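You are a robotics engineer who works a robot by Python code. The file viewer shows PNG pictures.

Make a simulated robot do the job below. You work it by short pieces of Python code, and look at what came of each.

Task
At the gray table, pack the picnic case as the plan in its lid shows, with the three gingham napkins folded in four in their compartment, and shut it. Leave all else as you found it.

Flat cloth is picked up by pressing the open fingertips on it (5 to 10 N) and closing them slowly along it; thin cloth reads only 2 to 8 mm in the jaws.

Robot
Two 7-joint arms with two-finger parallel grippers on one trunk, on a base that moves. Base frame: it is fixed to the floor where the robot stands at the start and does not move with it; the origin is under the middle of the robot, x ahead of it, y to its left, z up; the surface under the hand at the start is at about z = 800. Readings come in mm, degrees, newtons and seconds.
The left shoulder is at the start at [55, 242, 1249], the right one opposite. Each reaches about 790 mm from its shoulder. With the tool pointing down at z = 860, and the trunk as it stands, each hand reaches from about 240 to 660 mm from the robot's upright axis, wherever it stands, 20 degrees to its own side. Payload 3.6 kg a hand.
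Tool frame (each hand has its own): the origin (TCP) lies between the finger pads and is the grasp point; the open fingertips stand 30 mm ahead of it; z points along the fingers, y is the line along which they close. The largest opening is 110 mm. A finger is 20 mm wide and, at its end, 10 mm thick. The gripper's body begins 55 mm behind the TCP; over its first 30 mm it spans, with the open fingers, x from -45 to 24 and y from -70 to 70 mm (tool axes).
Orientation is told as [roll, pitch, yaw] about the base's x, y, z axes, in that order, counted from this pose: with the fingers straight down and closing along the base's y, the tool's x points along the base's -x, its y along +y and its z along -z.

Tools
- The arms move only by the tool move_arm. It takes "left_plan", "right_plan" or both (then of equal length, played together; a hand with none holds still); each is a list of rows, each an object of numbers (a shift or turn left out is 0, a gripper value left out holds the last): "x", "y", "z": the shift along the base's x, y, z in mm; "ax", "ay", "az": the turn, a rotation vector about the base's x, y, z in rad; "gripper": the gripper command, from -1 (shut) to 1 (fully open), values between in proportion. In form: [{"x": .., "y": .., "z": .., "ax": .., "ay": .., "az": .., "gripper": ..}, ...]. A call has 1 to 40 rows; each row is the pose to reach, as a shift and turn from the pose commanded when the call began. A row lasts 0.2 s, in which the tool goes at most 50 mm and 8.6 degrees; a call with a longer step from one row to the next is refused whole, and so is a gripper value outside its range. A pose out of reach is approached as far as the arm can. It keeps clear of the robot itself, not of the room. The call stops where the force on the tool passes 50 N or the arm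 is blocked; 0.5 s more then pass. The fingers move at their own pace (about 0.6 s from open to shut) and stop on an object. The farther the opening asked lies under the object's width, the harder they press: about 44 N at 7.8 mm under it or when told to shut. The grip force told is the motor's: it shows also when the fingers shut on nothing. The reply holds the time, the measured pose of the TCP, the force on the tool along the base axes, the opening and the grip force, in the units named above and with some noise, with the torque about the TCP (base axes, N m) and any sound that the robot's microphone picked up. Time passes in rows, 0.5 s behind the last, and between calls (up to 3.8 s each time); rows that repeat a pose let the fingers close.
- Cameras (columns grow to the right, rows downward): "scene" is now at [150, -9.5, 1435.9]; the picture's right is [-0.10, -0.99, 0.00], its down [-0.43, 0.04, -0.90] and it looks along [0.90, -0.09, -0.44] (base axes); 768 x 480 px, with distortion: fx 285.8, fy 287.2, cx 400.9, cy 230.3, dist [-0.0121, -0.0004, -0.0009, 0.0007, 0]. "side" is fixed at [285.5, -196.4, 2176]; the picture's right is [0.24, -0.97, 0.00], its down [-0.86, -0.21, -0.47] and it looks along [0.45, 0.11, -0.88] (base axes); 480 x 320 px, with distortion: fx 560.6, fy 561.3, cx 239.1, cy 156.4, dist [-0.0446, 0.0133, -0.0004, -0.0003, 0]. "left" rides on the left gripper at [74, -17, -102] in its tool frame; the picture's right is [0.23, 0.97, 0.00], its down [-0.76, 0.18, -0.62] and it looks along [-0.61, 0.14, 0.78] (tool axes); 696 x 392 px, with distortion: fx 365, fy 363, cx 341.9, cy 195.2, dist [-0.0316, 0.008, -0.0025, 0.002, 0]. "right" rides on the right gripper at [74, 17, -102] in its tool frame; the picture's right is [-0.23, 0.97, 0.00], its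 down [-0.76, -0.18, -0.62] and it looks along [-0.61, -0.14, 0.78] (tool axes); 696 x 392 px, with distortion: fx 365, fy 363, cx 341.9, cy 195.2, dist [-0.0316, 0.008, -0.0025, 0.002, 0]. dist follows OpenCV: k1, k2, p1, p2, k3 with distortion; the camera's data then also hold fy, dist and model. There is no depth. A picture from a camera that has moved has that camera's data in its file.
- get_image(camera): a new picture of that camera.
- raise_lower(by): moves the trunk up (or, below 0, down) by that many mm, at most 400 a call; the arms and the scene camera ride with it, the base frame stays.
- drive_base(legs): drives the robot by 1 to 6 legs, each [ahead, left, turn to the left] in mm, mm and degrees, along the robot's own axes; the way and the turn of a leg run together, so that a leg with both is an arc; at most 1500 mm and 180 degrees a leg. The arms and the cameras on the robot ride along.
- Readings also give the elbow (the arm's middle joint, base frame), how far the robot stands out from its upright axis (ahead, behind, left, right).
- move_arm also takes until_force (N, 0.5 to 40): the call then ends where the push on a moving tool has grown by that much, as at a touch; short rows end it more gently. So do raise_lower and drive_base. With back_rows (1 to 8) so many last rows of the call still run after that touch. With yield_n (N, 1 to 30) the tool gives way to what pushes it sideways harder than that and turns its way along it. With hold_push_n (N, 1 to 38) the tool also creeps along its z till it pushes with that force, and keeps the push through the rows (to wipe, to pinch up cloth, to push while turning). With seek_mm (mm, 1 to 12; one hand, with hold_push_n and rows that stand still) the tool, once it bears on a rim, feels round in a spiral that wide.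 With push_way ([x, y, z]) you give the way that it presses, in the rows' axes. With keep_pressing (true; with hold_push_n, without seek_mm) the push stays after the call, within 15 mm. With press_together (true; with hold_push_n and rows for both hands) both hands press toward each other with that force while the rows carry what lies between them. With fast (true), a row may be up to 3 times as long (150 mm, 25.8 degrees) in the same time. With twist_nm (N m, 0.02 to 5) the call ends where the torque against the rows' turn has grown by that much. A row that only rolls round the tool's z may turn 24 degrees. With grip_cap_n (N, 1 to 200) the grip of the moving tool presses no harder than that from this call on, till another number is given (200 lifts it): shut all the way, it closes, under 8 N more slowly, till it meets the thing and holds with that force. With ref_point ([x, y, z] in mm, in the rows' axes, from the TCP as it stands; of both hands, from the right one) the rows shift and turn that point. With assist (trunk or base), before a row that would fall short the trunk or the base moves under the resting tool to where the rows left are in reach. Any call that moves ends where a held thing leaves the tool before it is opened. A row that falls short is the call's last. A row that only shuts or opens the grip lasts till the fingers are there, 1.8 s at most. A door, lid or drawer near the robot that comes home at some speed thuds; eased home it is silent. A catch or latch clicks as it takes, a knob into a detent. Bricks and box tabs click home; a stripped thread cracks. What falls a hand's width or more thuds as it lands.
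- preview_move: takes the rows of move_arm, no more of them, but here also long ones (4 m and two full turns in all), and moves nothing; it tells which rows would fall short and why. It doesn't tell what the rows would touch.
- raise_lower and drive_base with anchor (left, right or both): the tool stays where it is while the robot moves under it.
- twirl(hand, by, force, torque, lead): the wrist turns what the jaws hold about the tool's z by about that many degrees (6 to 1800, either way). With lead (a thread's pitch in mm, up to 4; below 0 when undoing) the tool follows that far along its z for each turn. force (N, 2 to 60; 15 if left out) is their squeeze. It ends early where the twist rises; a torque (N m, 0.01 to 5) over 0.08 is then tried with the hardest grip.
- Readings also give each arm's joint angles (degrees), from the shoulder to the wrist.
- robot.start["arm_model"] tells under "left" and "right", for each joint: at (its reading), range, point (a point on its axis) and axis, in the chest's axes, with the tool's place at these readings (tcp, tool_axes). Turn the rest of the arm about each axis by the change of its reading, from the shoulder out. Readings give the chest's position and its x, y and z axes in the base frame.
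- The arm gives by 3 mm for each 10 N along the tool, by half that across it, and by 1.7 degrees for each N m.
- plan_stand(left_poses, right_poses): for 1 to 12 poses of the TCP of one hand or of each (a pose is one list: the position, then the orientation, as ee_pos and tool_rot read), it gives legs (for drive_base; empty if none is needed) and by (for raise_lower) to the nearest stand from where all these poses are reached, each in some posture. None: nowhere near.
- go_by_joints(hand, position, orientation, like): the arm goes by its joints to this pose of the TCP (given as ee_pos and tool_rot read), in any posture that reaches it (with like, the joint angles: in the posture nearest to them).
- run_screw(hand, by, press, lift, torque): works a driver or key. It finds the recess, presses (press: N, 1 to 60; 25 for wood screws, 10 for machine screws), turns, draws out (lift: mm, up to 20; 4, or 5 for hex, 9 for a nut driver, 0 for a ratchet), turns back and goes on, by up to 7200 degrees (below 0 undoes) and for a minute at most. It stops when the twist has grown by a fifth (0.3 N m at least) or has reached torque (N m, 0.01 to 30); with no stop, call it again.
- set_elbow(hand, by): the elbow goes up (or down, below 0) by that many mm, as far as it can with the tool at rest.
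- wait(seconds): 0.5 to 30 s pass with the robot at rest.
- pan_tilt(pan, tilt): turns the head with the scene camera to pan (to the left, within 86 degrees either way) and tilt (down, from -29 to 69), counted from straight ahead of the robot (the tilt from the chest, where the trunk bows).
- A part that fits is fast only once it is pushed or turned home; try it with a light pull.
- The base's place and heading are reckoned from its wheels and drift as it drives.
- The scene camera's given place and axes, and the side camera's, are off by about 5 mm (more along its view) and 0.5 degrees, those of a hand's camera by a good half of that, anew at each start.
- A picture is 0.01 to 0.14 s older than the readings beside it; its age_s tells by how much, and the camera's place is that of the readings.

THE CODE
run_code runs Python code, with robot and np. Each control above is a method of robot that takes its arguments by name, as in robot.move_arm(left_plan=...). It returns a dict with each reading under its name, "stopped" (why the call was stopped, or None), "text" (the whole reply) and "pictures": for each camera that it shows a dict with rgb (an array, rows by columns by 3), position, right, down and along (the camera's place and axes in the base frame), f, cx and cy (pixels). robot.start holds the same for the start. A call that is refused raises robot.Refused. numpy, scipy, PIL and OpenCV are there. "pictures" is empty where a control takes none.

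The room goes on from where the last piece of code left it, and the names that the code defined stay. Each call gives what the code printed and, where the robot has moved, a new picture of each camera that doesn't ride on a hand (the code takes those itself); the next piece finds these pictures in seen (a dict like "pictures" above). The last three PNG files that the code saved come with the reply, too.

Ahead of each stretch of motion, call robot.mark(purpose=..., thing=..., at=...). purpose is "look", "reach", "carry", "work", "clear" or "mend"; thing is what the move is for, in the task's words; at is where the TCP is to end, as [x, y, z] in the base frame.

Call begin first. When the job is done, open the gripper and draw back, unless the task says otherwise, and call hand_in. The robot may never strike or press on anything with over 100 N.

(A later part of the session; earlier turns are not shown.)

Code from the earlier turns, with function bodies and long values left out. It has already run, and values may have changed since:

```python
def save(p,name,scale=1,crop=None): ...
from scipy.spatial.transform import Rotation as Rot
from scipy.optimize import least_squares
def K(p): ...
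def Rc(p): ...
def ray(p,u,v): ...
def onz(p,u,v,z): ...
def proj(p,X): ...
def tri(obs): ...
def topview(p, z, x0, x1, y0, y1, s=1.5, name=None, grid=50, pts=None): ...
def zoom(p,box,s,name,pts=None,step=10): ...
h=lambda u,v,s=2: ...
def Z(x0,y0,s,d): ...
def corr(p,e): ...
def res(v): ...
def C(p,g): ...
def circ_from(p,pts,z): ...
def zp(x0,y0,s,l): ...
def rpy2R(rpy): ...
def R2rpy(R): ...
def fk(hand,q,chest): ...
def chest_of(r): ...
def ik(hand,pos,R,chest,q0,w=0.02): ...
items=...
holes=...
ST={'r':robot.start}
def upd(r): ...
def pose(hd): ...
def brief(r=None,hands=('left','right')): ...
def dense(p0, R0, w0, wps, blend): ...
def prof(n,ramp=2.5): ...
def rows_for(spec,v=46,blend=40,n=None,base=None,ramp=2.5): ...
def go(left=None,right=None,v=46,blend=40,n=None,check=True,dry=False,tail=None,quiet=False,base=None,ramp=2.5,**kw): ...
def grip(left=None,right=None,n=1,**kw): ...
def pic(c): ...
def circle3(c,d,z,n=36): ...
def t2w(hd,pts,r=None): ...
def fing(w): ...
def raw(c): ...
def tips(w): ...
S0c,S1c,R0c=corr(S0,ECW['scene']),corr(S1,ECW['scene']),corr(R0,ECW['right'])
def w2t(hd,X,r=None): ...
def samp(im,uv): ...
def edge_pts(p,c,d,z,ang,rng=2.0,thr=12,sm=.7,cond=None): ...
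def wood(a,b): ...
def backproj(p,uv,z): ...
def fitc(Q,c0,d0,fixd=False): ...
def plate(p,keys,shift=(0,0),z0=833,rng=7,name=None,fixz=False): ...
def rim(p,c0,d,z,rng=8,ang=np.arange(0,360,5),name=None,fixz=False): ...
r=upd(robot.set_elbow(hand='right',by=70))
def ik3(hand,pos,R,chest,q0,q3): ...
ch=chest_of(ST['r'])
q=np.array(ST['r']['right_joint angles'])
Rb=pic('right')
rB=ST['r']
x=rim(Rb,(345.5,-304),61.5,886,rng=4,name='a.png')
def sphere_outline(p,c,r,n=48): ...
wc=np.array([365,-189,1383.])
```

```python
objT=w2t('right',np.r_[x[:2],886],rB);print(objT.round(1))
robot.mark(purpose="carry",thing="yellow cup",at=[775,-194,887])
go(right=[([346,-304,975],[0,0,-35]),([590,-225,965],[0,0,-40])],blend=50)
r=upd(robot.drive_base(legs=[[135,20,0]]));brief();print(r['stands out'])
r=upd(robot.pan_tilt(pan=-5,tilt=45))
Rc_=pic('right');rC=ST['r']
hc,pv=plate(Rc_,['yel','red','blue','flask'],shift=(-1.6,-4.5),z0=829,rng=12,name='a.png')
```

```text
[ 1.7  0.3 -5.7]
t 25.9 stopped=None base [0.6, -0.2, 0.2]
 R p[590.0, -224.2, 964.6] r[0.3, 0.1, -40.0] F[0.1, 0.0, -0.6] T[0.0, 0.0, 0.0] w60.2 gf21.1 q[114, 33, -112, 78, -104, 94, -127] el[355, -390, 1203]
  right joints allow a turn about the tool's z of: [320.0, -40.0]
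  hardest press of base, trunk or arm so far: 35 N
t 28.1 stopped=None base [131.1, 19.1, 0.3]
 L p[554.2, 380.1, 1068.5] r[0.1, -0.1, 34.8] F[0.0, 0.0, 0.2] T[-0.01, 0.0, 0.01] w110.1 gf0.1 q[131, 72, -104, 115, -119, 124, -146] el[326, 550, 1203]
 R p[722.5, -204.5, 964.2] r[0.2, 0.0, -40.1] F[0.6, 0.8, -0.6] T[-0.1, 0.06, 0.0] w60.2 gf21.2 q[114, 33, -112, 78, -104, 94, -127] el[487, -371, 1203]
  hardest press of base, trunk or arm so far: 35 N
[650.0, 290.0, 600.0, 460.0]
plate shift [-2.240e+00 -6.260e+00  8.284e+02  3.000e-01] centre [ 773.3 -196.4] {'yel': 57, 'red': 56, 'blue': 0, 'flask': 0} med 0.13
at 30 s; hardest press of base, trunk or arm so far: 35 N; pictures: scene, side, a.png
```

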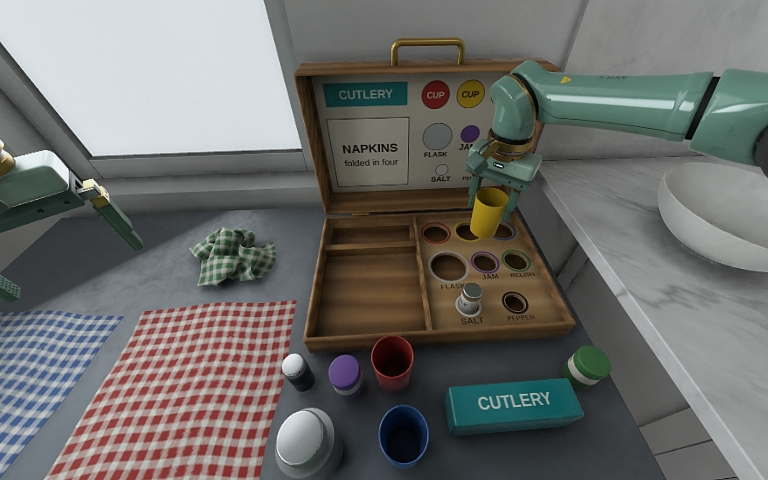

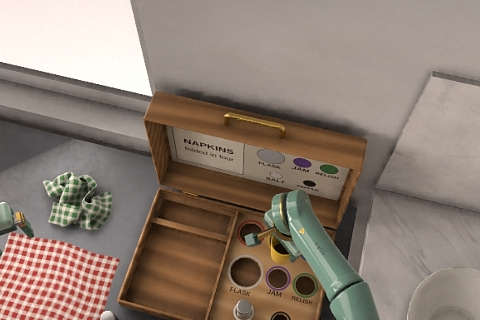

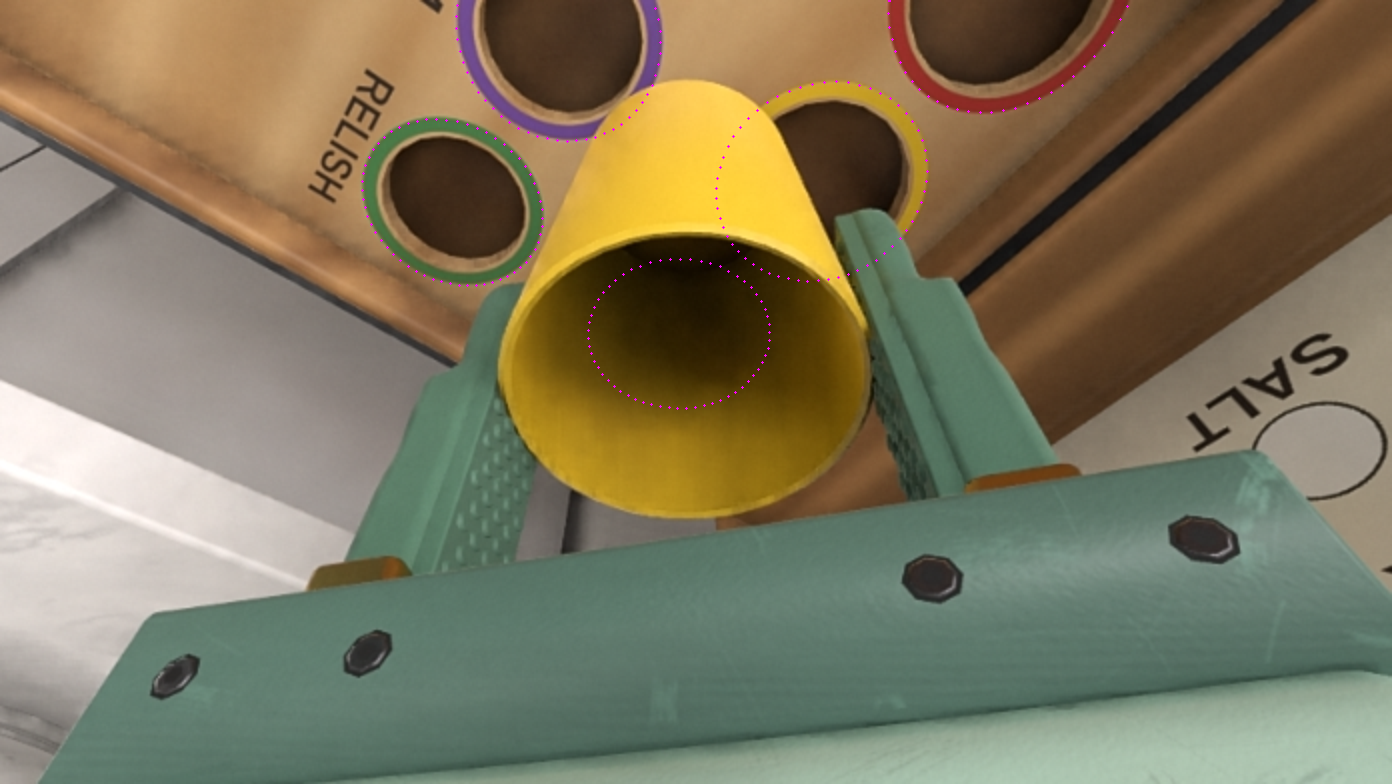

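```python
def base_in_tool(p,r,zb,d,hd='right',c0=None,span=62,rng=2.5,fixd=True):
    R=rpy2R(r[hd+'_tool_rot']);c=t2w(hd,[0,0,zb] if c0 is None else [c0[0],c0[1],zb],r)[0]
    v=p['position']-c;a0=np.degrees(np.arctan2(v[1],v[0]));x=np.r_[c[:2],d]
    for it in range(2):
        uv=edge_pts(p,x[:2],d,c[2],a0+np.arange(-span,span+1,3),rng=rng if it==0 else 1.5,thr=8);x,e=fitc(backproj(p,uv,c[2]),x[:2],d,fixd)
    o=w2t(hd,np.r_[x[:2],c[2]],r);print('base in tool',o.round(1),'d',round(x[2],1),'n',len(uv),'med',round(e,2));return o
base_in_tool(Rc_,rC,81,52,c0=objT,fixd=False)
hc,pv=plate(Rc_,['yel','red','jam','rel'],shift=pv[:2],z0=828.5,rng=1)
tgt=np.r_[hc,0]-(rpy2R([0,0,-40])@objT);print(tgt)
go(right=[([750,-200,938],[0,0,-40]),([tgt[0],tgt[1],930],None),([tgt[0],tgt[1],922],None)],v=25,blend=12)
Rc_=pic('right');rC=ST['r']
hc,pv=plate(Rc_,['yel','red','jam','rel'],shift=pv[:2],z0=828.5,rng=4,name='a.png')
bT=base_in_tool(Rc_,rC,81,52,c0=objT,fixd=False);print(t2w('right',bT).round(1))
```

```text
base in tool [ 0.1  0.5 81. ] d 53.3 n 38 med 0.08
plate shift [-2.1300e+00 -6.2100e+00  8.2789e+02  9.0000e-02] centre [ 773.4 -196.4] {'yel': 57, 'red': 56, 'jam': 59, 'rel': 120} med 0.1
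[ 774.41564636 -197.70201469   -5.6996685 ]
t 31.1 stopped=None base [130.9, 19.0, 0.2]
 R p[774.6, -197.8, 921.5] r[0.3, 0.0, -40.1] F[-0.1, -0.2, -0.5] T[0.01, -0.01, 0.01] w60.2 gf20.8 q[106, 23, -112, 56, -102, 92, -137] el[515, -317, 1167]
  right joints allow a turn about the tool's z of: [330.0, -30.0]
  hardest press of base, trunk or arm so far: 35 N
plate shift [-2.0100e+00 -6.4300e+00  8.2763e+02  6.0000e-02] centre [ 773.5 -196.6] {'yel': 74, 'red': 34, 'jam': 50, 'rel': 120} med 0.1
base in tool [ 0.2  0.3 81. ] d 53.2 n 42 med 0.03
[[ 774.9 -197.1  840.5]]
at 31 s; hardest press of base, trunk or arm so far: 35 N; pictures: scene, side, a.png
```

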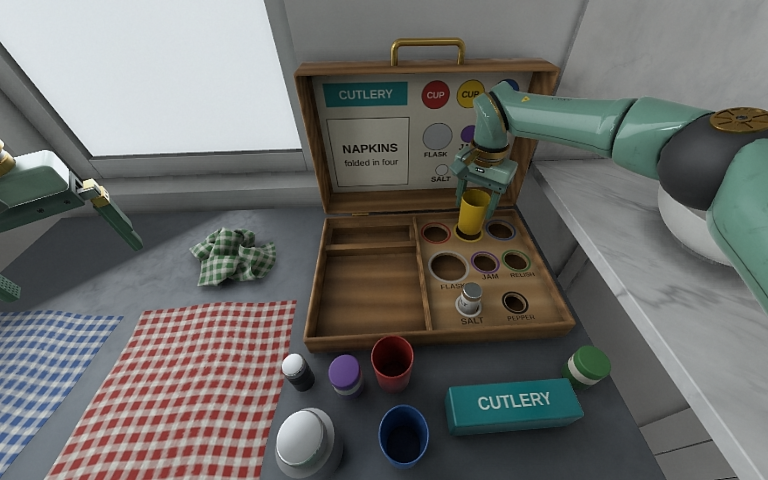

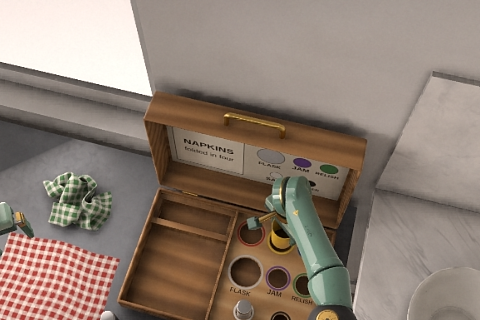

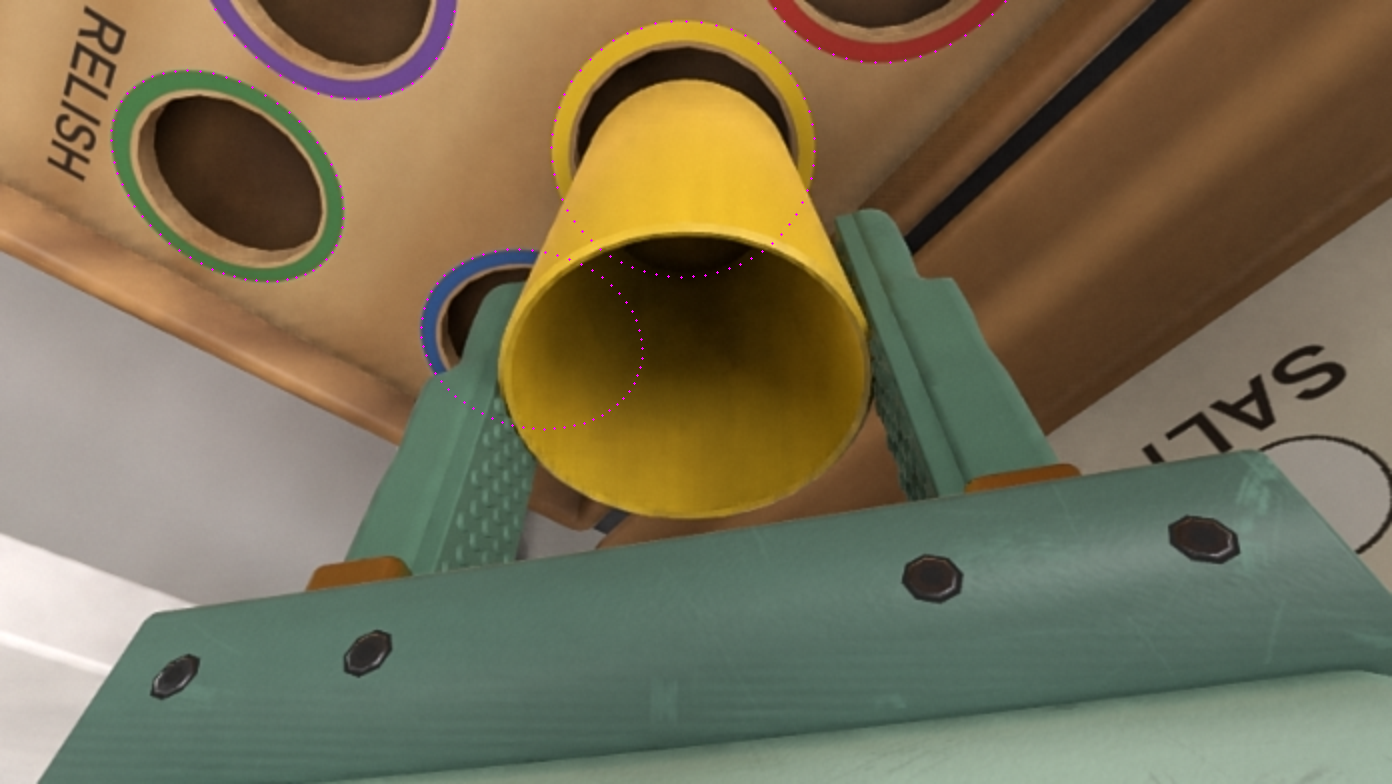

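```python
r=go(right=[([773.5,-197.2,914],[0,0,-40]),([773.5,-197.2,880],None)],v=8,blend=4,ramp=1,until_force=6)
save(pic('right'),'a.png',1.3)
if r['right_ee_pos'][2]<890:
    robot.mark(purpose="clear",thing="yellow cup",at=[773.5,-197,938])
    grip(right=74)
    robot.mark(purpose="reach",thing="blue cup",at=[381,-4,880])
    go(right=[([773.5,-197,940],[0,0,-40],76),([700,-160,955],None,80),([500,-60,965],None,84),([381,-4,945],[0,0,-50],84)],blend=[14,40,60])
    Ra=pic('right');x=rim(Ra,(381,-4),61,886,name='b.png')
```

```text
t 33.4 stopped=stopped in row 6 (right hand): the force on the tool changed by as much as was asked; the commanded pose now lies on the row's line, as far along as the tool got base [130.9, 19.0, 0.2]
 R p[773.4, -196.3, 887.3] r[-0.4, 0.1, -40.1] F[0.0, 0.3, -0.3] T[-0.03, 0.01, 0.01] w60.2 gf21.3 q[102, 21, -112, 53, -102, 89, -136] el[517, -310, 1147]
  right joints allow a turn about the tool's z of: [310.0, -30.0]
  hardest press of base, trunk or arm so far: 35 N
  stopped in row 6 (right hand): the force on the tool changed by as much as was asked; the commanded pose now lies on the row's line, as far along as the tool got
t 33.9 stopped=None base [130.9, 19.0, 0.2]
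 R p[774.0, -196.5, 886.5] r[-0.4, 0.2, -40.1] F[0.0, -0.1, -0.1] T[0.01, 0.01, 0.01] w74.2 gf0.1 q[102, 21, -112, 53, -102, 89, -137] el[518, -309, 1147]
  left_mean force: [-0.24, 0.07, 0.09]
  right_mean force: [-0.05, 0.1, -0.04]
  right joints allow a turn about the tool's z of: [310.0, -30.0]
  hardest press of base, trunk or arm so far: 35 N
NOT MOVED: right hand would fall short: row 12, 13 (row 12: the arm would meet the robot's body; short by 8.0 mm and 1.0 degrees; the last pose is in reach with the trunk moved by 100.0 mm; with assist the robot looks for a place from which the rows are in reach)
Traceback (most recent call last):
  File "code30", line 8, in <module>
    go(right=[([773.5,-197,940],[0,0,-40],76),([700,-160,955],None,80),([500,-60,965],None,84),([381,-4,945],[0,0,-50],84)],blend=[14,40,60])
    ~~^^^^^^^^^^^^^^^^^^^^^^^^^^^^^^^^^^^^^^^^^^^^^^^^^^^^^^^^^^^^^^^^^^^^^^^^^^^^^^^^^^^^^^^^^^^^^^^^^^^^^^^^^^^^^^^^^^^^^^^^^^^^^^^^^^^^^^^
  File "code11", line 62, in go
    print('NOT MOVED:',pv['text']);raise RuntimeError('short')
                                   ^^^^^^^^^^^^^^^^^^^^^^^^^^^
RuntimeError: short
at 34 s; hardest press of base, trunk or arm so far: 35 N; pictures: scene, side, a.png
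```

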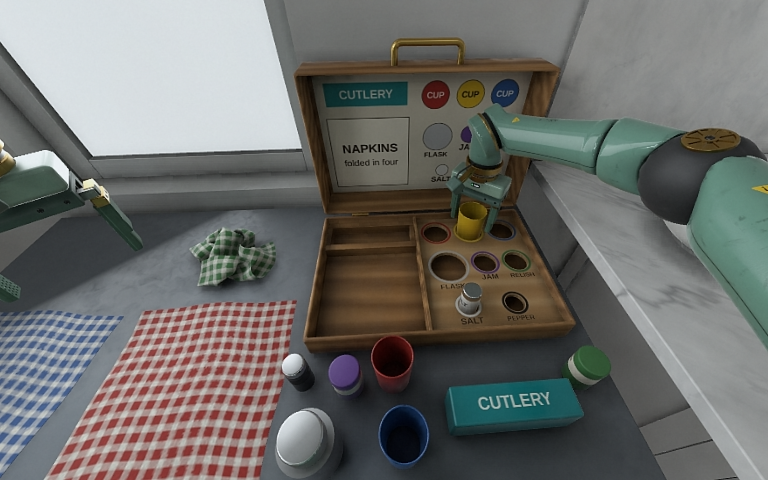

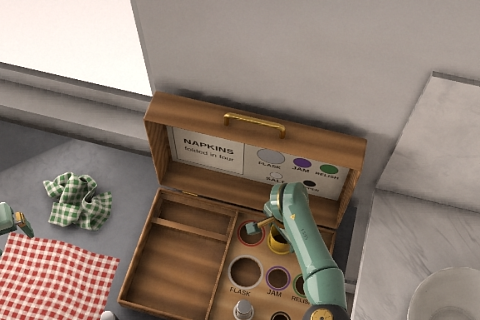

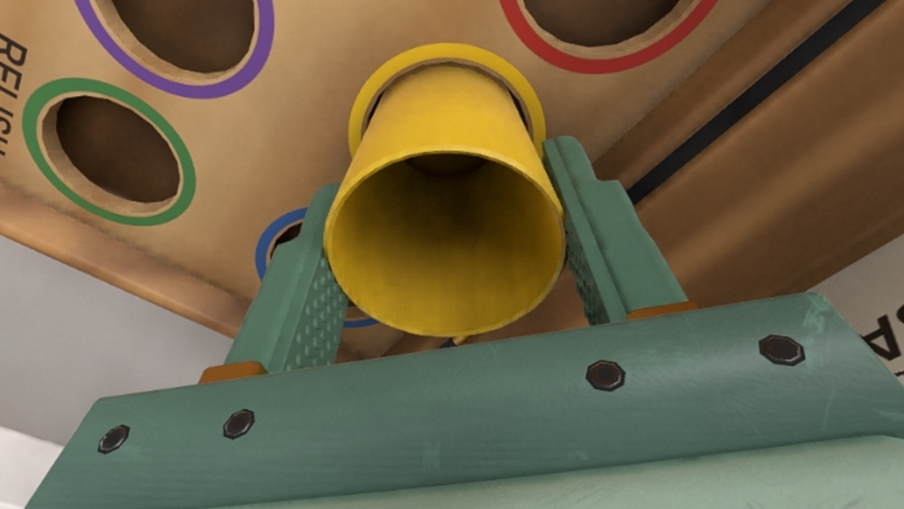

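```python
for yw in (-20,-50,-80):
  for end in ([381,-4,880],[381,-4,920]):
    print(yw,end,end=' ');go(right=[([773.5,-197,940],[0,0,-40],76),([700,-160,955],None,80),([430,-20,935],[0,0,yw],84),(end,[0,0,yw],84)],blend=[14,40,20],dry=True)
go(right=[([773.5,-197,940],[0,0,-40],76),([700,-150,955],None,80),([475,4,945],[0,0,-40],84),([475,4,880],None,84)],blend=[14,40,20],dry=True)
```

```text
-20 [381, -4, 880] 14 rows: right hand would fall short: row 12, 13, 14 (row 12: the arm would meet the robot's body; short by 41.0 mm and 1.0 degrees; the last pose is in reach with the trunk moved by 100.0 mm; with assist the robot looks for a place from which the rows are in reach)
-20 [381, -4, 920] 13 rows: right hand would fall short: row 11, 12, 13 (row 11: the arm would meet the robot's body; short by 20.0 mm and 1.0 degrees; the last pose is in reach with the trunk moved by 150.0 mm; with assist the robot looks for a place from which the rows are in reach)
-50 [381, -4, 880] 14 rows: right hand would fall short: row 13, 14 (row 13: the arm would meet the robot's body; short by 13.0 mm and 0.0 degrees; the last pose is in reach with the trunk moved by 50.0 mm; with assist the robot looks for a place from which the rows are in reach)
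-50 [381, -4, 920] 13 rows: right hand would fall short: row 12, 13 (row 12: the arm would meet the robot's body; short by 8.0 mm and 0.0 degrees; the last pose is in reach with the trunk moved by 50.0 mm; with assist the robot looks for a place from which the rows are in reach)
-80 [381, -4, 880] 14 rows: right hand would fall short: row 13, 14 (row 13: the arm would meet the robot's body; short by 22.0 mm and 0.0 degrees; the last pose is in reach with the trunk moved by 50.0 mm; with assist the robot looks for a place from which the rows are in reach)
-80 [381, -4, 920] 13 rows: right hand would fall short: row 12, 13 (row 12: the arm would meet the robot's body; short by 14.0 mm and 0.0 degrees; the last pose is in reach with the trunk moved by 100.0 mm; with assist the robot looks for a place from which the rows are in reach)
13 rows: every row is in reach
at 34 s; hardest press of base, trunk or arm so far: 35 N; pictures: scene, side
```

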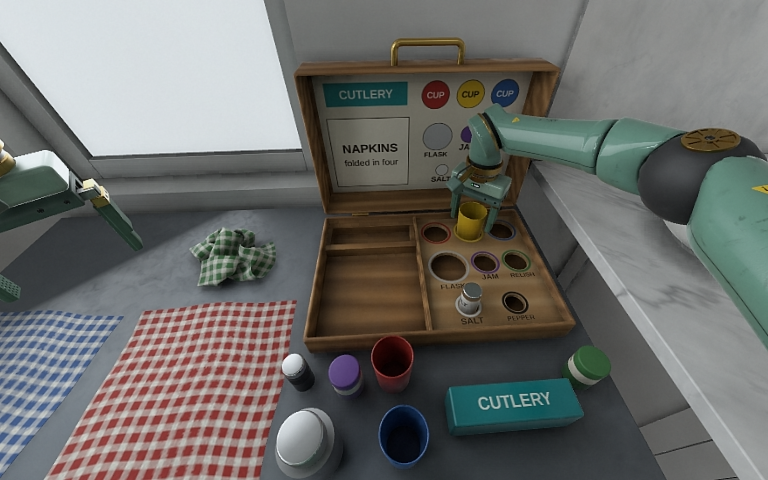

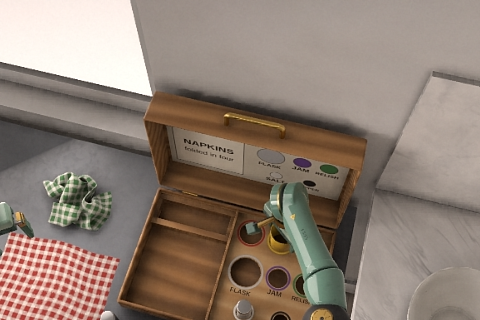

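```python
robot.mark(purpose="reach",thing="red cup",at=[475,4,880])
go(right=[([773.8,-196.5,940],[0,0,-40],76),([700,-150,955],None,80),([475,4,945],[0,0,-40],84)],blend=[14,40])
Ra=pic('right');x=rim(Ra,(475,4),61,886,name='a.png')
```

```text
t 36.6 stopped=None base [130.9, 19.0, 0.2]
 R p[474.7, 3.9, 945.7] r[0.2, -0.4, -39.6] F[0.0, -0.2, -0.1] T[0.03, 0.0, 0.01] w84.2 gf0.1 q[111, 15, -102, 122, -114, 92, -62] el[521, -274, 1199]
  right joints allow a turn about the tool's z of: [270.0, -110.0]
  hardest press of base, trunk or arm so far: 35 N
rim [477.6   2.5  59.8] at z 886 n 100 med 0.09
at 37 s; hardest press of base, trunk or arm so far: 35 N; pictures: scene, side, a.png
```

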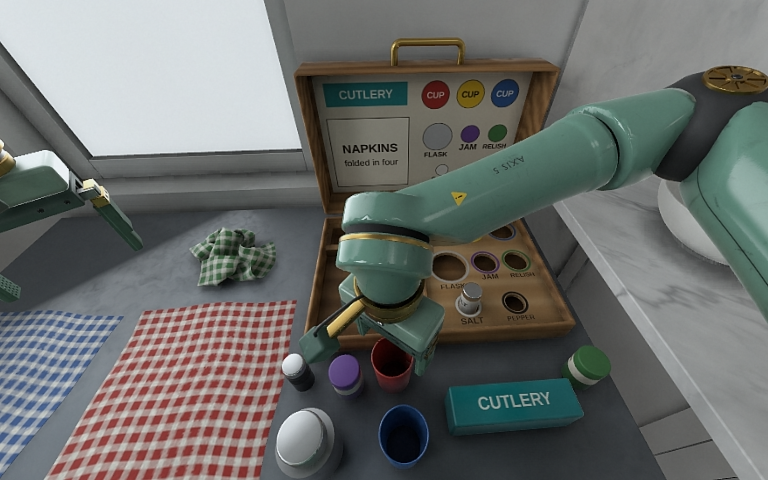

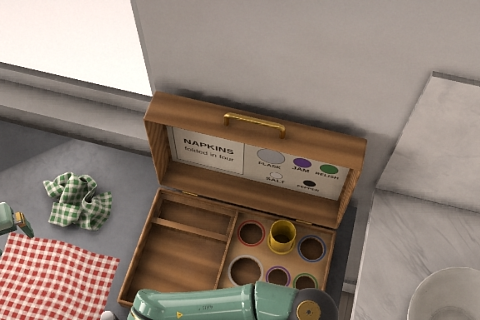

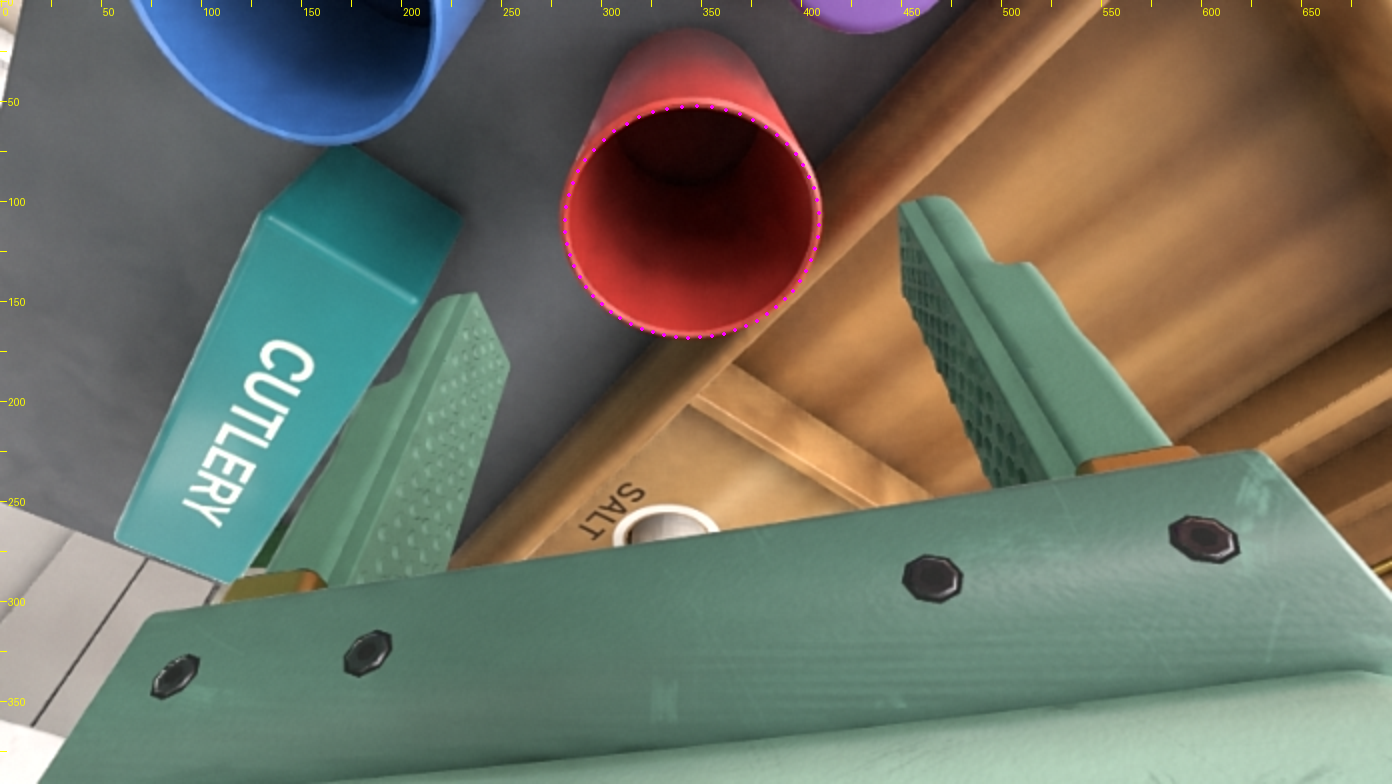

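```python
go(right=[([477,3,915],[0,0,-40],82),([477,3,880],None,78)],v=30,blend=15,quiet=True)
grip(right=0,grip_cap_n=22)
Rb=pic('right');rB=ST['r'];bT=base_in_tool(Rb,rB,81,53.3)
robot.mark(purpose="carry",thing="red cup",at=[775.4,-118.6,887])
tgt=np.array([775.4,-118.6,0])-(rpy2R([0,0,-40])@bT)
go(right=[([477,3,945],[0,0,-40]),([tgt[0],tgt[1],938],None),([tgt[0],tgt[1],922],None)],blend=[25,30])
Rc_=pic('right');rC=ST['r']
hc,pv=plate(Rc_,['red','flask','jam','rel'],shift=pv[:2],z0=828,rng=4,name='a.png')
bT=base_in_tool(Rc_,rC,81,53.3,c0=bT);print(t2w('right',bT).round(1))
```

```text
t 39.1 stopped=None base [130.9, 19.0, 0.2]
 R p[476.9, 2.4, 879.6] r[-0.3, 0.2, -40.2] F[0.1, 0.0, -0.1] T[0.0, 0.01, 0.01] w59.7 gf20.6 q[104, 14, -108, 120, -121, 87, -59] el[526, -269, 1157]
  left_mean force: [-0.2, 0.19, -0.03]
  right_mean force: [0.1, -0.13, 0.05]
  right joints allow a turn about the tool's z of: [260.0, -120.0]
  hardest press of base, trunk or arm so far: 35 N
base in tool [-1.  -0.3 81. ] d 53.3 n 41 med 0.1
t 41.8 stopped=None base [130.9, 19.0, 0.2]
 R p[775.2, -117.6, 922.6] r[0.1, 0.0, -40.1] F[0.3, 0.2, -0.2] T[-0.02, 0.04, 0.0] w59.7 gf20.3 q[106, 12, -112, 50, -100, 93, -132] el[527, -260, 1165]
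  right joints allow a turn about the tool's z of: [310.0, -40.0]
  hardest press of base, trunk or arm so far: 35 N
plate shift [-1.6200e+00 -6.1800e+00  8.2853e+02  9.0000e-02] centre [ 775.8 -118.3] {'red': 57, 'flask': 51, 'jam': 118, 'rel': 120} med 0.14
base in tool [-0.7 -0.5 81. ] d 53.3 n 42 med 0.02
[[ 775.5 -118.3  841.6]]
at 42 s; hardest press of base, trunk or arm so far: 35 N; pictures: scene, side, a.png
```

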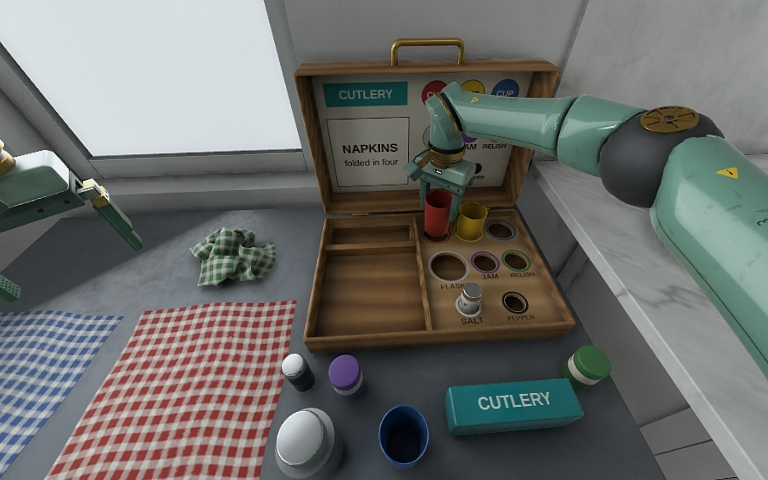

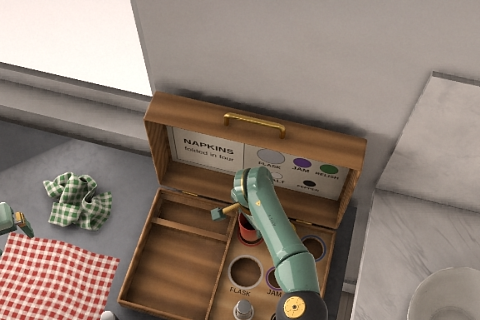

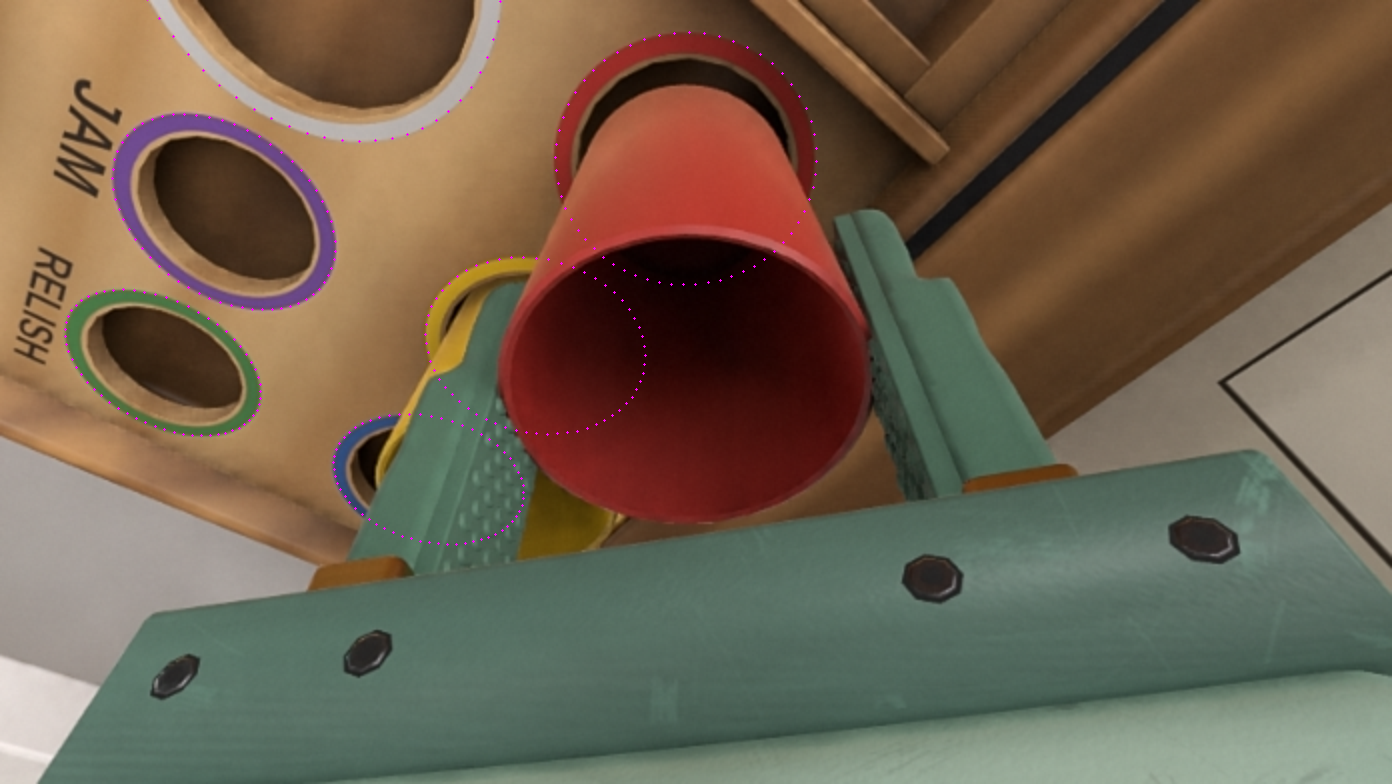

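```python
r=go(right=[([775.5,-117.6,914],[0,0,-40]),([775.5,-117.6,880],None)],v=8,blend=4,ramp=1,until_force=6)
if r['right_ee_pos'][2]<890:
    robot.mark(purpose="clear",thing="red cup",at=[775.5,-118,942])
    grip(right=73)
    r=upd(robot.raise_lower(by=55));brief(r);print(r['chest position'])
    for yw in (-45,-55,-65):
        print(yw,end=' ');go(right=[([700,-90,950],[0,0,-40],80),([381,-4,945],[0,0,yw],84),([381,-4,880],None,84),([381,-4,965],None,84),([600,-230,965],[0,0,-50],84),([771.7,-274.5,938],None,84),([771.7,-274.5,885],None,84)],blend=5,dry=True)
```

```text
t 44.1 stopped=stopped in row 6 (right hand): the force on the tool changed by as much as was asked; the commanded pose now lies on the row's line, as far along as the tool got base [130.9, 19.0, 0.2]
 R p[775.1, -117.1, 886.4] r[0.1, 0.0, -40.2] F[0.4, -0.1, 0.1] T[0.01, 0.06, 0.0] w59.7 gf20.4 q[102, 11, -112, 48, -101, 89, -131] el[528, -255, 1143]
  right joints allow a turn about the tool's z of: [310.0, -40.0]
  hardest press of base, trunk or arm so far: 35 N
  stopped in row 6 (right hand): the force on the tool changed by as much as was asked; the commanded pose now lies on the row's line, as far along as the tool got
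t 44.8 stopped=None base [130.9, 19.0, 0.2]
 R p[775.2, -117.0, 886.3] r[0.1, 0.0, -40.2] F[0.3, 0.2, 0.2] T[-0.02, 0.03, 0.0] w72.6 gf0.1 q[102, 11, -112, 48, -101, 89, -131] el[528, -254, 1144]
  left_mean force: [-0.09, 0.19, 0.11]
  right_mean force: [0.2, -0.05, 0.28]
  right joints allow a turn about the tool's z of: [310.0, -40.0]
  hardest press of base, trunk or arm so far: 35 N
t 46.0 stopped=None base [130.9, 19.0, 0.2]
 L p[553.9, 379.9, 1123.2] r[0.2, 0.1, 34.7] F[0.0, 0.2, 0.3] T[-0.04, -0.01, 0.01] w110.1 gf0.0 q[115, 70, -90, 111, -125, 130, -150] el[326, 545, 1244]
 R p[775.7, -117.3, 939.9] r[0.1, 0.0, -39.8] F[0.0, -0.2, -0.1] T[0.03, -0.01, 0.01] w72.6 gf0.1 q[97, 6, -113, 36, -98, 91, -139] el[512, -226, 1190]
  hardest press of base, trunk or arm so far: 35 N
[180.8, 20.2, 1205.8]
-45 26 rows: right hand would fall short: row 10, 13 (row 10: the arm would meet the robot's body; short by 4.0 mm and 0.0 degrees; another posture of the arm reaches the last pose; with assist the robot looks for a place from which the rows are in reach)
-55 26 rows: right hand would fall short: row 10, 13 (row 10: the arm would meet the robot's body; short by 4.0 mm and 0.0 degrees; another posture of the arm reaches the last pose; with assist the robot looks for a place from which the rows are in reach)
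-65 26 rows: right hand would fall short: row 10, 13 (row 10: the arm would meet the robot's body; short by 7.0 mm and 1.0 degrees; another posture of the arm reaches the last pose; with assist the robot looks for a place from which the rows are in reach)
at 46 s; hardest press of base, trunk or arm so far: 35 N; pictures: scene, side
```

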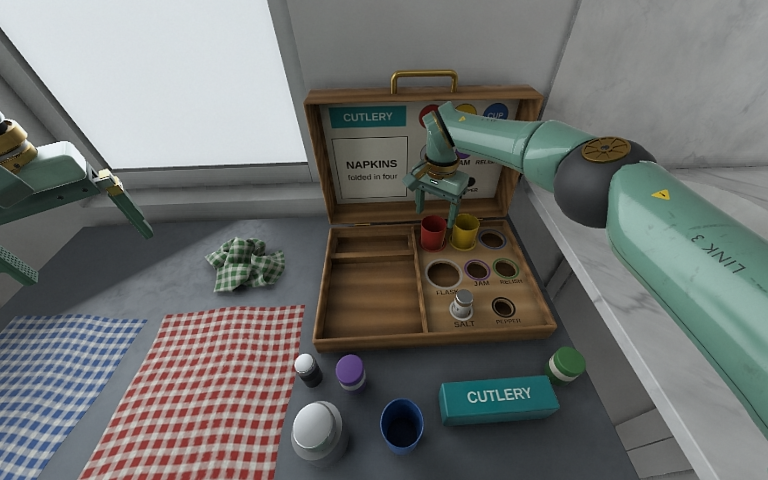

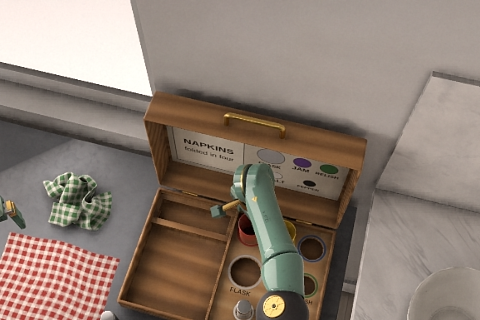

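```python
pv_=go(right=[([700,-90,950],[0,0,-40],80),([392,-6,935],[0,0,-50],84),([383,-4.5,908],None,84),([383,-4.5,880],None,84),([388,-5,905],None,84),([450,-50,968],None,84),([620,-240,965],[0,0,-50],84),([771.7,-274.5,938],None,84),([771.7,-274.5,885],None,84)],blend=3,v=35,dry=True)
if 'every row' in pv_['text']:
    robot.mark(purpose="reach",thing="blue cup",at=[383,-4.5,880])
    go(right=[([700,-90,950],[0,0,-40],80),([470,-25,950],[0,0,-48],84),([392,-6,935],[0,0,-50],84)],blend=30)
    Ra=pic('right');x=rim(Ra,(383,-4.5),61,886,name='a.png')
```

```text
32 rows: every row is in reach
t 48.6 stopped=None base [130.9, 19.0, 0.2]
 R p[390.9, -6.2, 936.2] r[0.0, -0.1, -50.0] F[0.0, 0.0, 0.3] T[0.01, -0.01, 0.01] w82.7 gf0.0 q[101, 11, -110, 132, -126, 87, -34] el[510, -255, 1214]
  right joints allow a turn about the tool's z of: [240.0, -10.0]
  hardest press of base, trunk or arm so far: 35 N
rim [381.5  -5.3  59.9] at z 886 n 110 med 0.18
at 49 s; hardest press of base, trunk or arm so far: 35 N; pictures: scene, side, a.png
```

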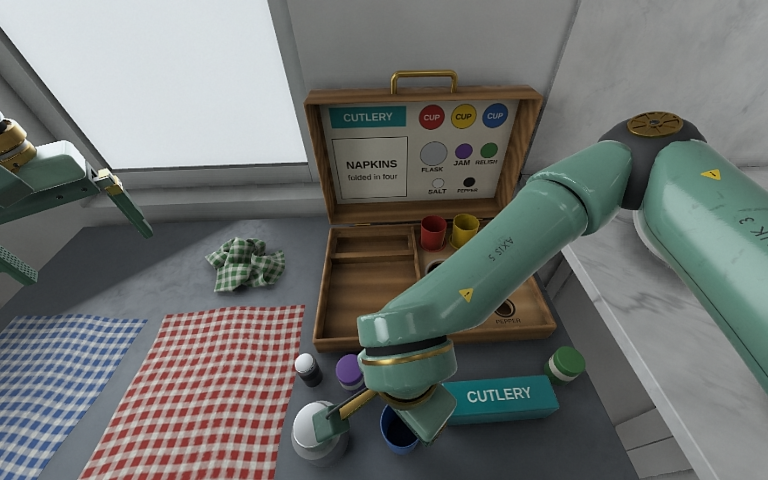

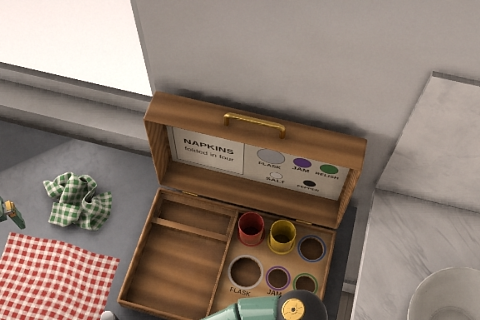

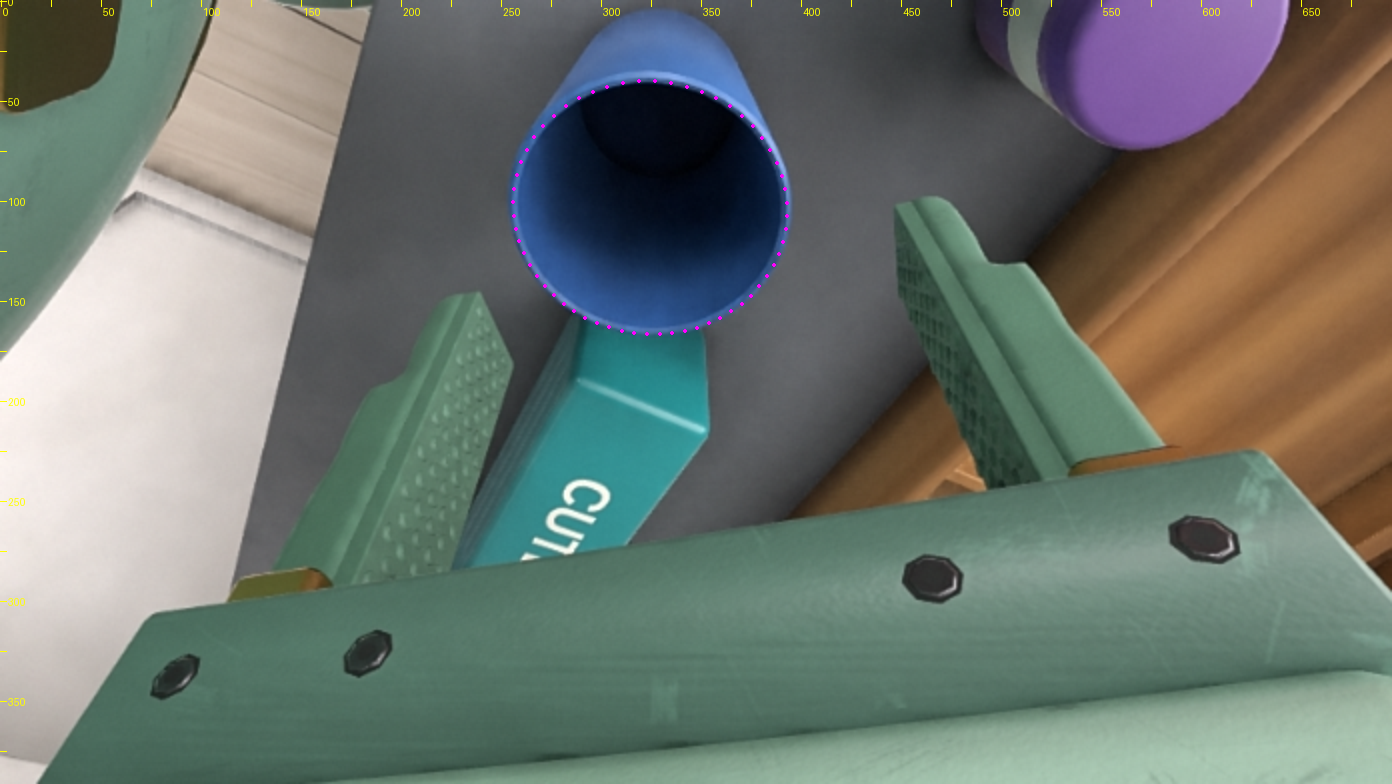

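```python
go(right=[([382,-4.7,910],[0,0,-50],82),([381.5,-4.7,880],None,78)],v=30,blend=12,quiet=True)
grip(right=0,grip_cap_n=22)
Rb=pic('right');rB=ST['r'];bT=base_in_tool(Rb,rB,81,53.3)
robot.mark(purpose="carry",thing="blue cup",at=[771.7,-274.5,887])
tgt=np.array([771.7,-274.5,0])-(rpy2R([0,0,-45])@bT)
go(right=[([384,-5,912],[0,0,-50]),([450,-40,978],None),([650,-240,978],None),([tgt[0],tgt[1],942],[0,0,-45]),([tgt[0],tgt[1],922],None)],blend=[20,30,50,20])
Rc_=pic('right');rC=ST['r']
hc,pv=plate(Rc_,['blue','rel'],shift=pv[:2],z0=828,rng=4,name='a.png')
bT=base_in_tool(Rc_,rC,81,53.3,c0=bT);print(t2w('right',bT).round(1))
```

```text
t 51.0 stopped=None base [130.9, 19.0, 0.2]
 R p[381.9, -4.4, 879.9] r[0.4, 0.1, -49.8] F[0.0, 0.2, 0.1] T[-0.03, 0.0, 0.0] w60.0 gf20.7 q[95, 8, -117, 129, -135, 84, -30] el[510, -242, 1175]
  left_mean force: [-0.15, 0.14, 0.2]
  right_mean force: [0.03, -0.03, 0.24]
  right joints allow a turn about the tool's z of: [230.0, -10.0]
  hardest press of base, trunk or arm so far: 35 N
base in tool [-0.6 -0.7 81. ] d 53.3 n 42 med 0.09
t 54.5 stopped=None base [130.8, 19.0, 0.2]
 R p[771.5, -274.0, 922.3] r[-0.1, -0.1, -45.4] F[0.2, 0.1, -0.3] T[-0.02, 0.03, 0.01] w60.0 gf20.2 q[97, 23, -116, 41, -95, 86, -144] el[496, -320, 1189]
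  right joints allow a turn about the tool's z of: [320.0, -20.0]
  hardest press of base, trunk or arm so far: 35 N
plate shift [-2.5800e+00 -6.2200e+00  8.2791e+02 -1.0000e-02] centre [ 771.1 -274.3] {'blue': 46, 'rel': 50} med 0.1
base in tool [-0.5 -0.6 81. ] d 53.3 n 42 med 0.11
[[ 771.5 -275.   841.3]]
at 54 s; hardest press of base, trunk or arm so far: 35 N; pictures: scene, side, a.png
```

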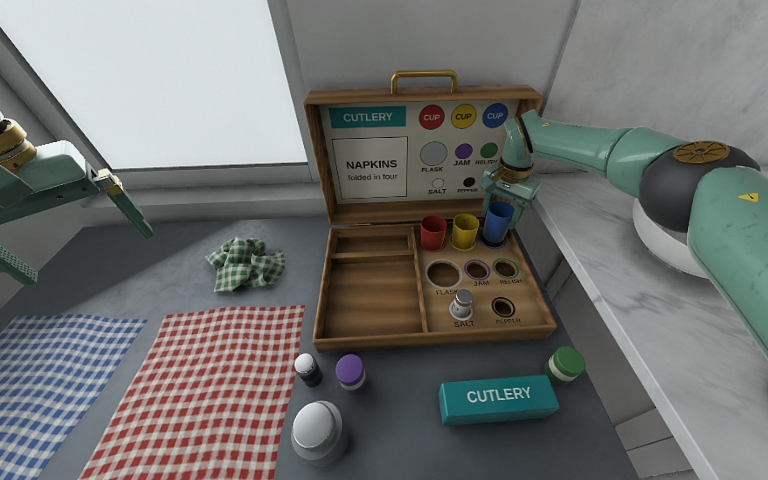

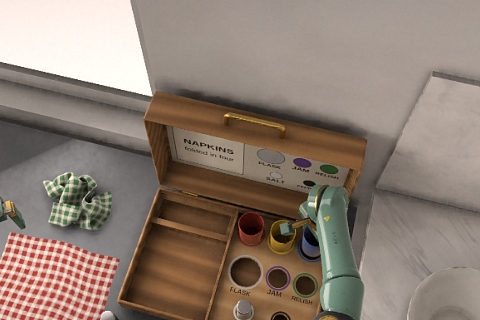

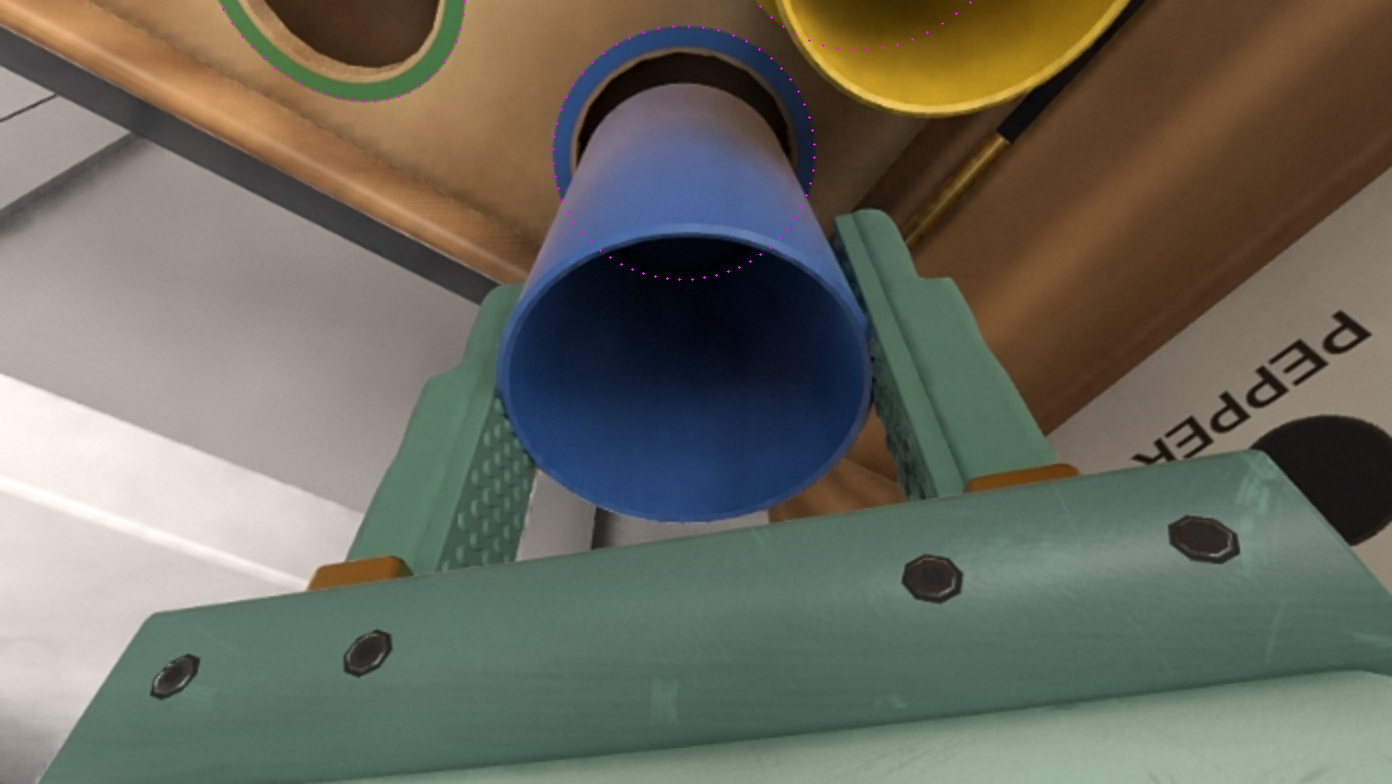

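```python
r=go(right=[([771.2,-273.4,914],[0,0,-45]),([771.2,-273.4,880],None)],v=8,blend=4,ramp=1,until_force=6)
ch=chest_of(ST['r']);q=np.array([110,70,-120,130,-125,85,-100.])
els=[ik3('right',np.array([451,-298,868.]),rpy2R([0,0,-55]),ch,q,q3) for q3 in (-100,-110,-125)];print(els)
if r['right_ee_pos'][2]<890:
    robot.mark(purpose="clear",thing="blue cup",at=[771,-274,940])
    grip(right=73)
    if els[0][2][2]>1150:
        robot.mark(purpose="reach",thing="relish",at=[451,-298,868])
        go(right=[([771.2,-273.6,942],[0,0,-45],74),([700,-275,950],None,72),([451,-298,930],[0,0,-55],70)],blend=[14,40])
        Ra=pic('right');x=rim(Ra,(451,-298),46,865,name='a.png')
```

```text
t 56.9 stopped=stopped in row 6 (right hand): the force on the tool changed by as much as was asked; the commanded pose now lies on the row's line, as far along as the tool got base [130.9, 19.0, 0.3]
 R p[772.0, -273.0, 886.2] r[-0.2, -0.1, -44.9] F[0.2, -0.1, -0.4] T[0.02, 0.03, 0.0] w60.0 gf19.8 q[92, 20, -116, 36, -94, 84, -146] el[498, -306, 1164]
  right joints allow a turn about the tool's z of: [320.0, -20.0]
  hardest press of base, trunk or arm so far: 35 N
  stopped in row 6 (right hand): the force on the tool changed by as much as was asked; the commanded pose now lies on the row's line, as far along as the tool got
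[(array([  77.,   76., -100.,  131., -139.,   85.,  -90.]), np.float64(0.0), array([ 293., -517., 1162.])), (array([  86.,   75., -110.,  131., -138.,   82.,  -87.]), np.float64(0.0), array([ 299., -516., 1172.])), (array([  99.,   74., -125.,  131., -135.,   77.,  -84.]), np.float64(0.0), array([ 310., -514., 1190.]))]
t 57.5 stopped=None base [130.9, 19.0, 0.2]
 R p[771.4, -272.9, 885.5] r[-0.2, -0.1, -44.9] F[0.3, 0.2, 0.1] T[-0.04, 0.05, 0.01] w73.0 gf0.1 q[92, 21, -116, 36, -94, 83, -146] el[497, -307, 1164]
  left_mean force: [-0.08, 0.39, 0.29]
  right_mean force: [0.32, 0.03, 0.2]
  right joints allow a turn about the tool's z of: [320.0, -20.0]
  hardest press of base, trunk or arm so far: 35 N
t 60.1 stopped=None base [130.9, 19.0, 0.2]
 R p[451.0, -298.0, 931.0] r[-0.1, 0.0, -54.8] F[0.4, -0.2, 0.0] T[0.03, 0.06, 0.01] w70.1 gf0.1 q[114, 77, -127, 137, -129, 87, -90] el[291, -521, 1212]
  right joints allow a turn about the tool's z of: [260.0, -80.0]
  hardest press of base, trunk or arm so far: 35 N
rim [ 447.7 -299.3   46. ] at z 865 n 108 med 0.15
at 60 s; hardest press of base, trunk or arm so far: 35 N; pictures: scene, side, a.png
```

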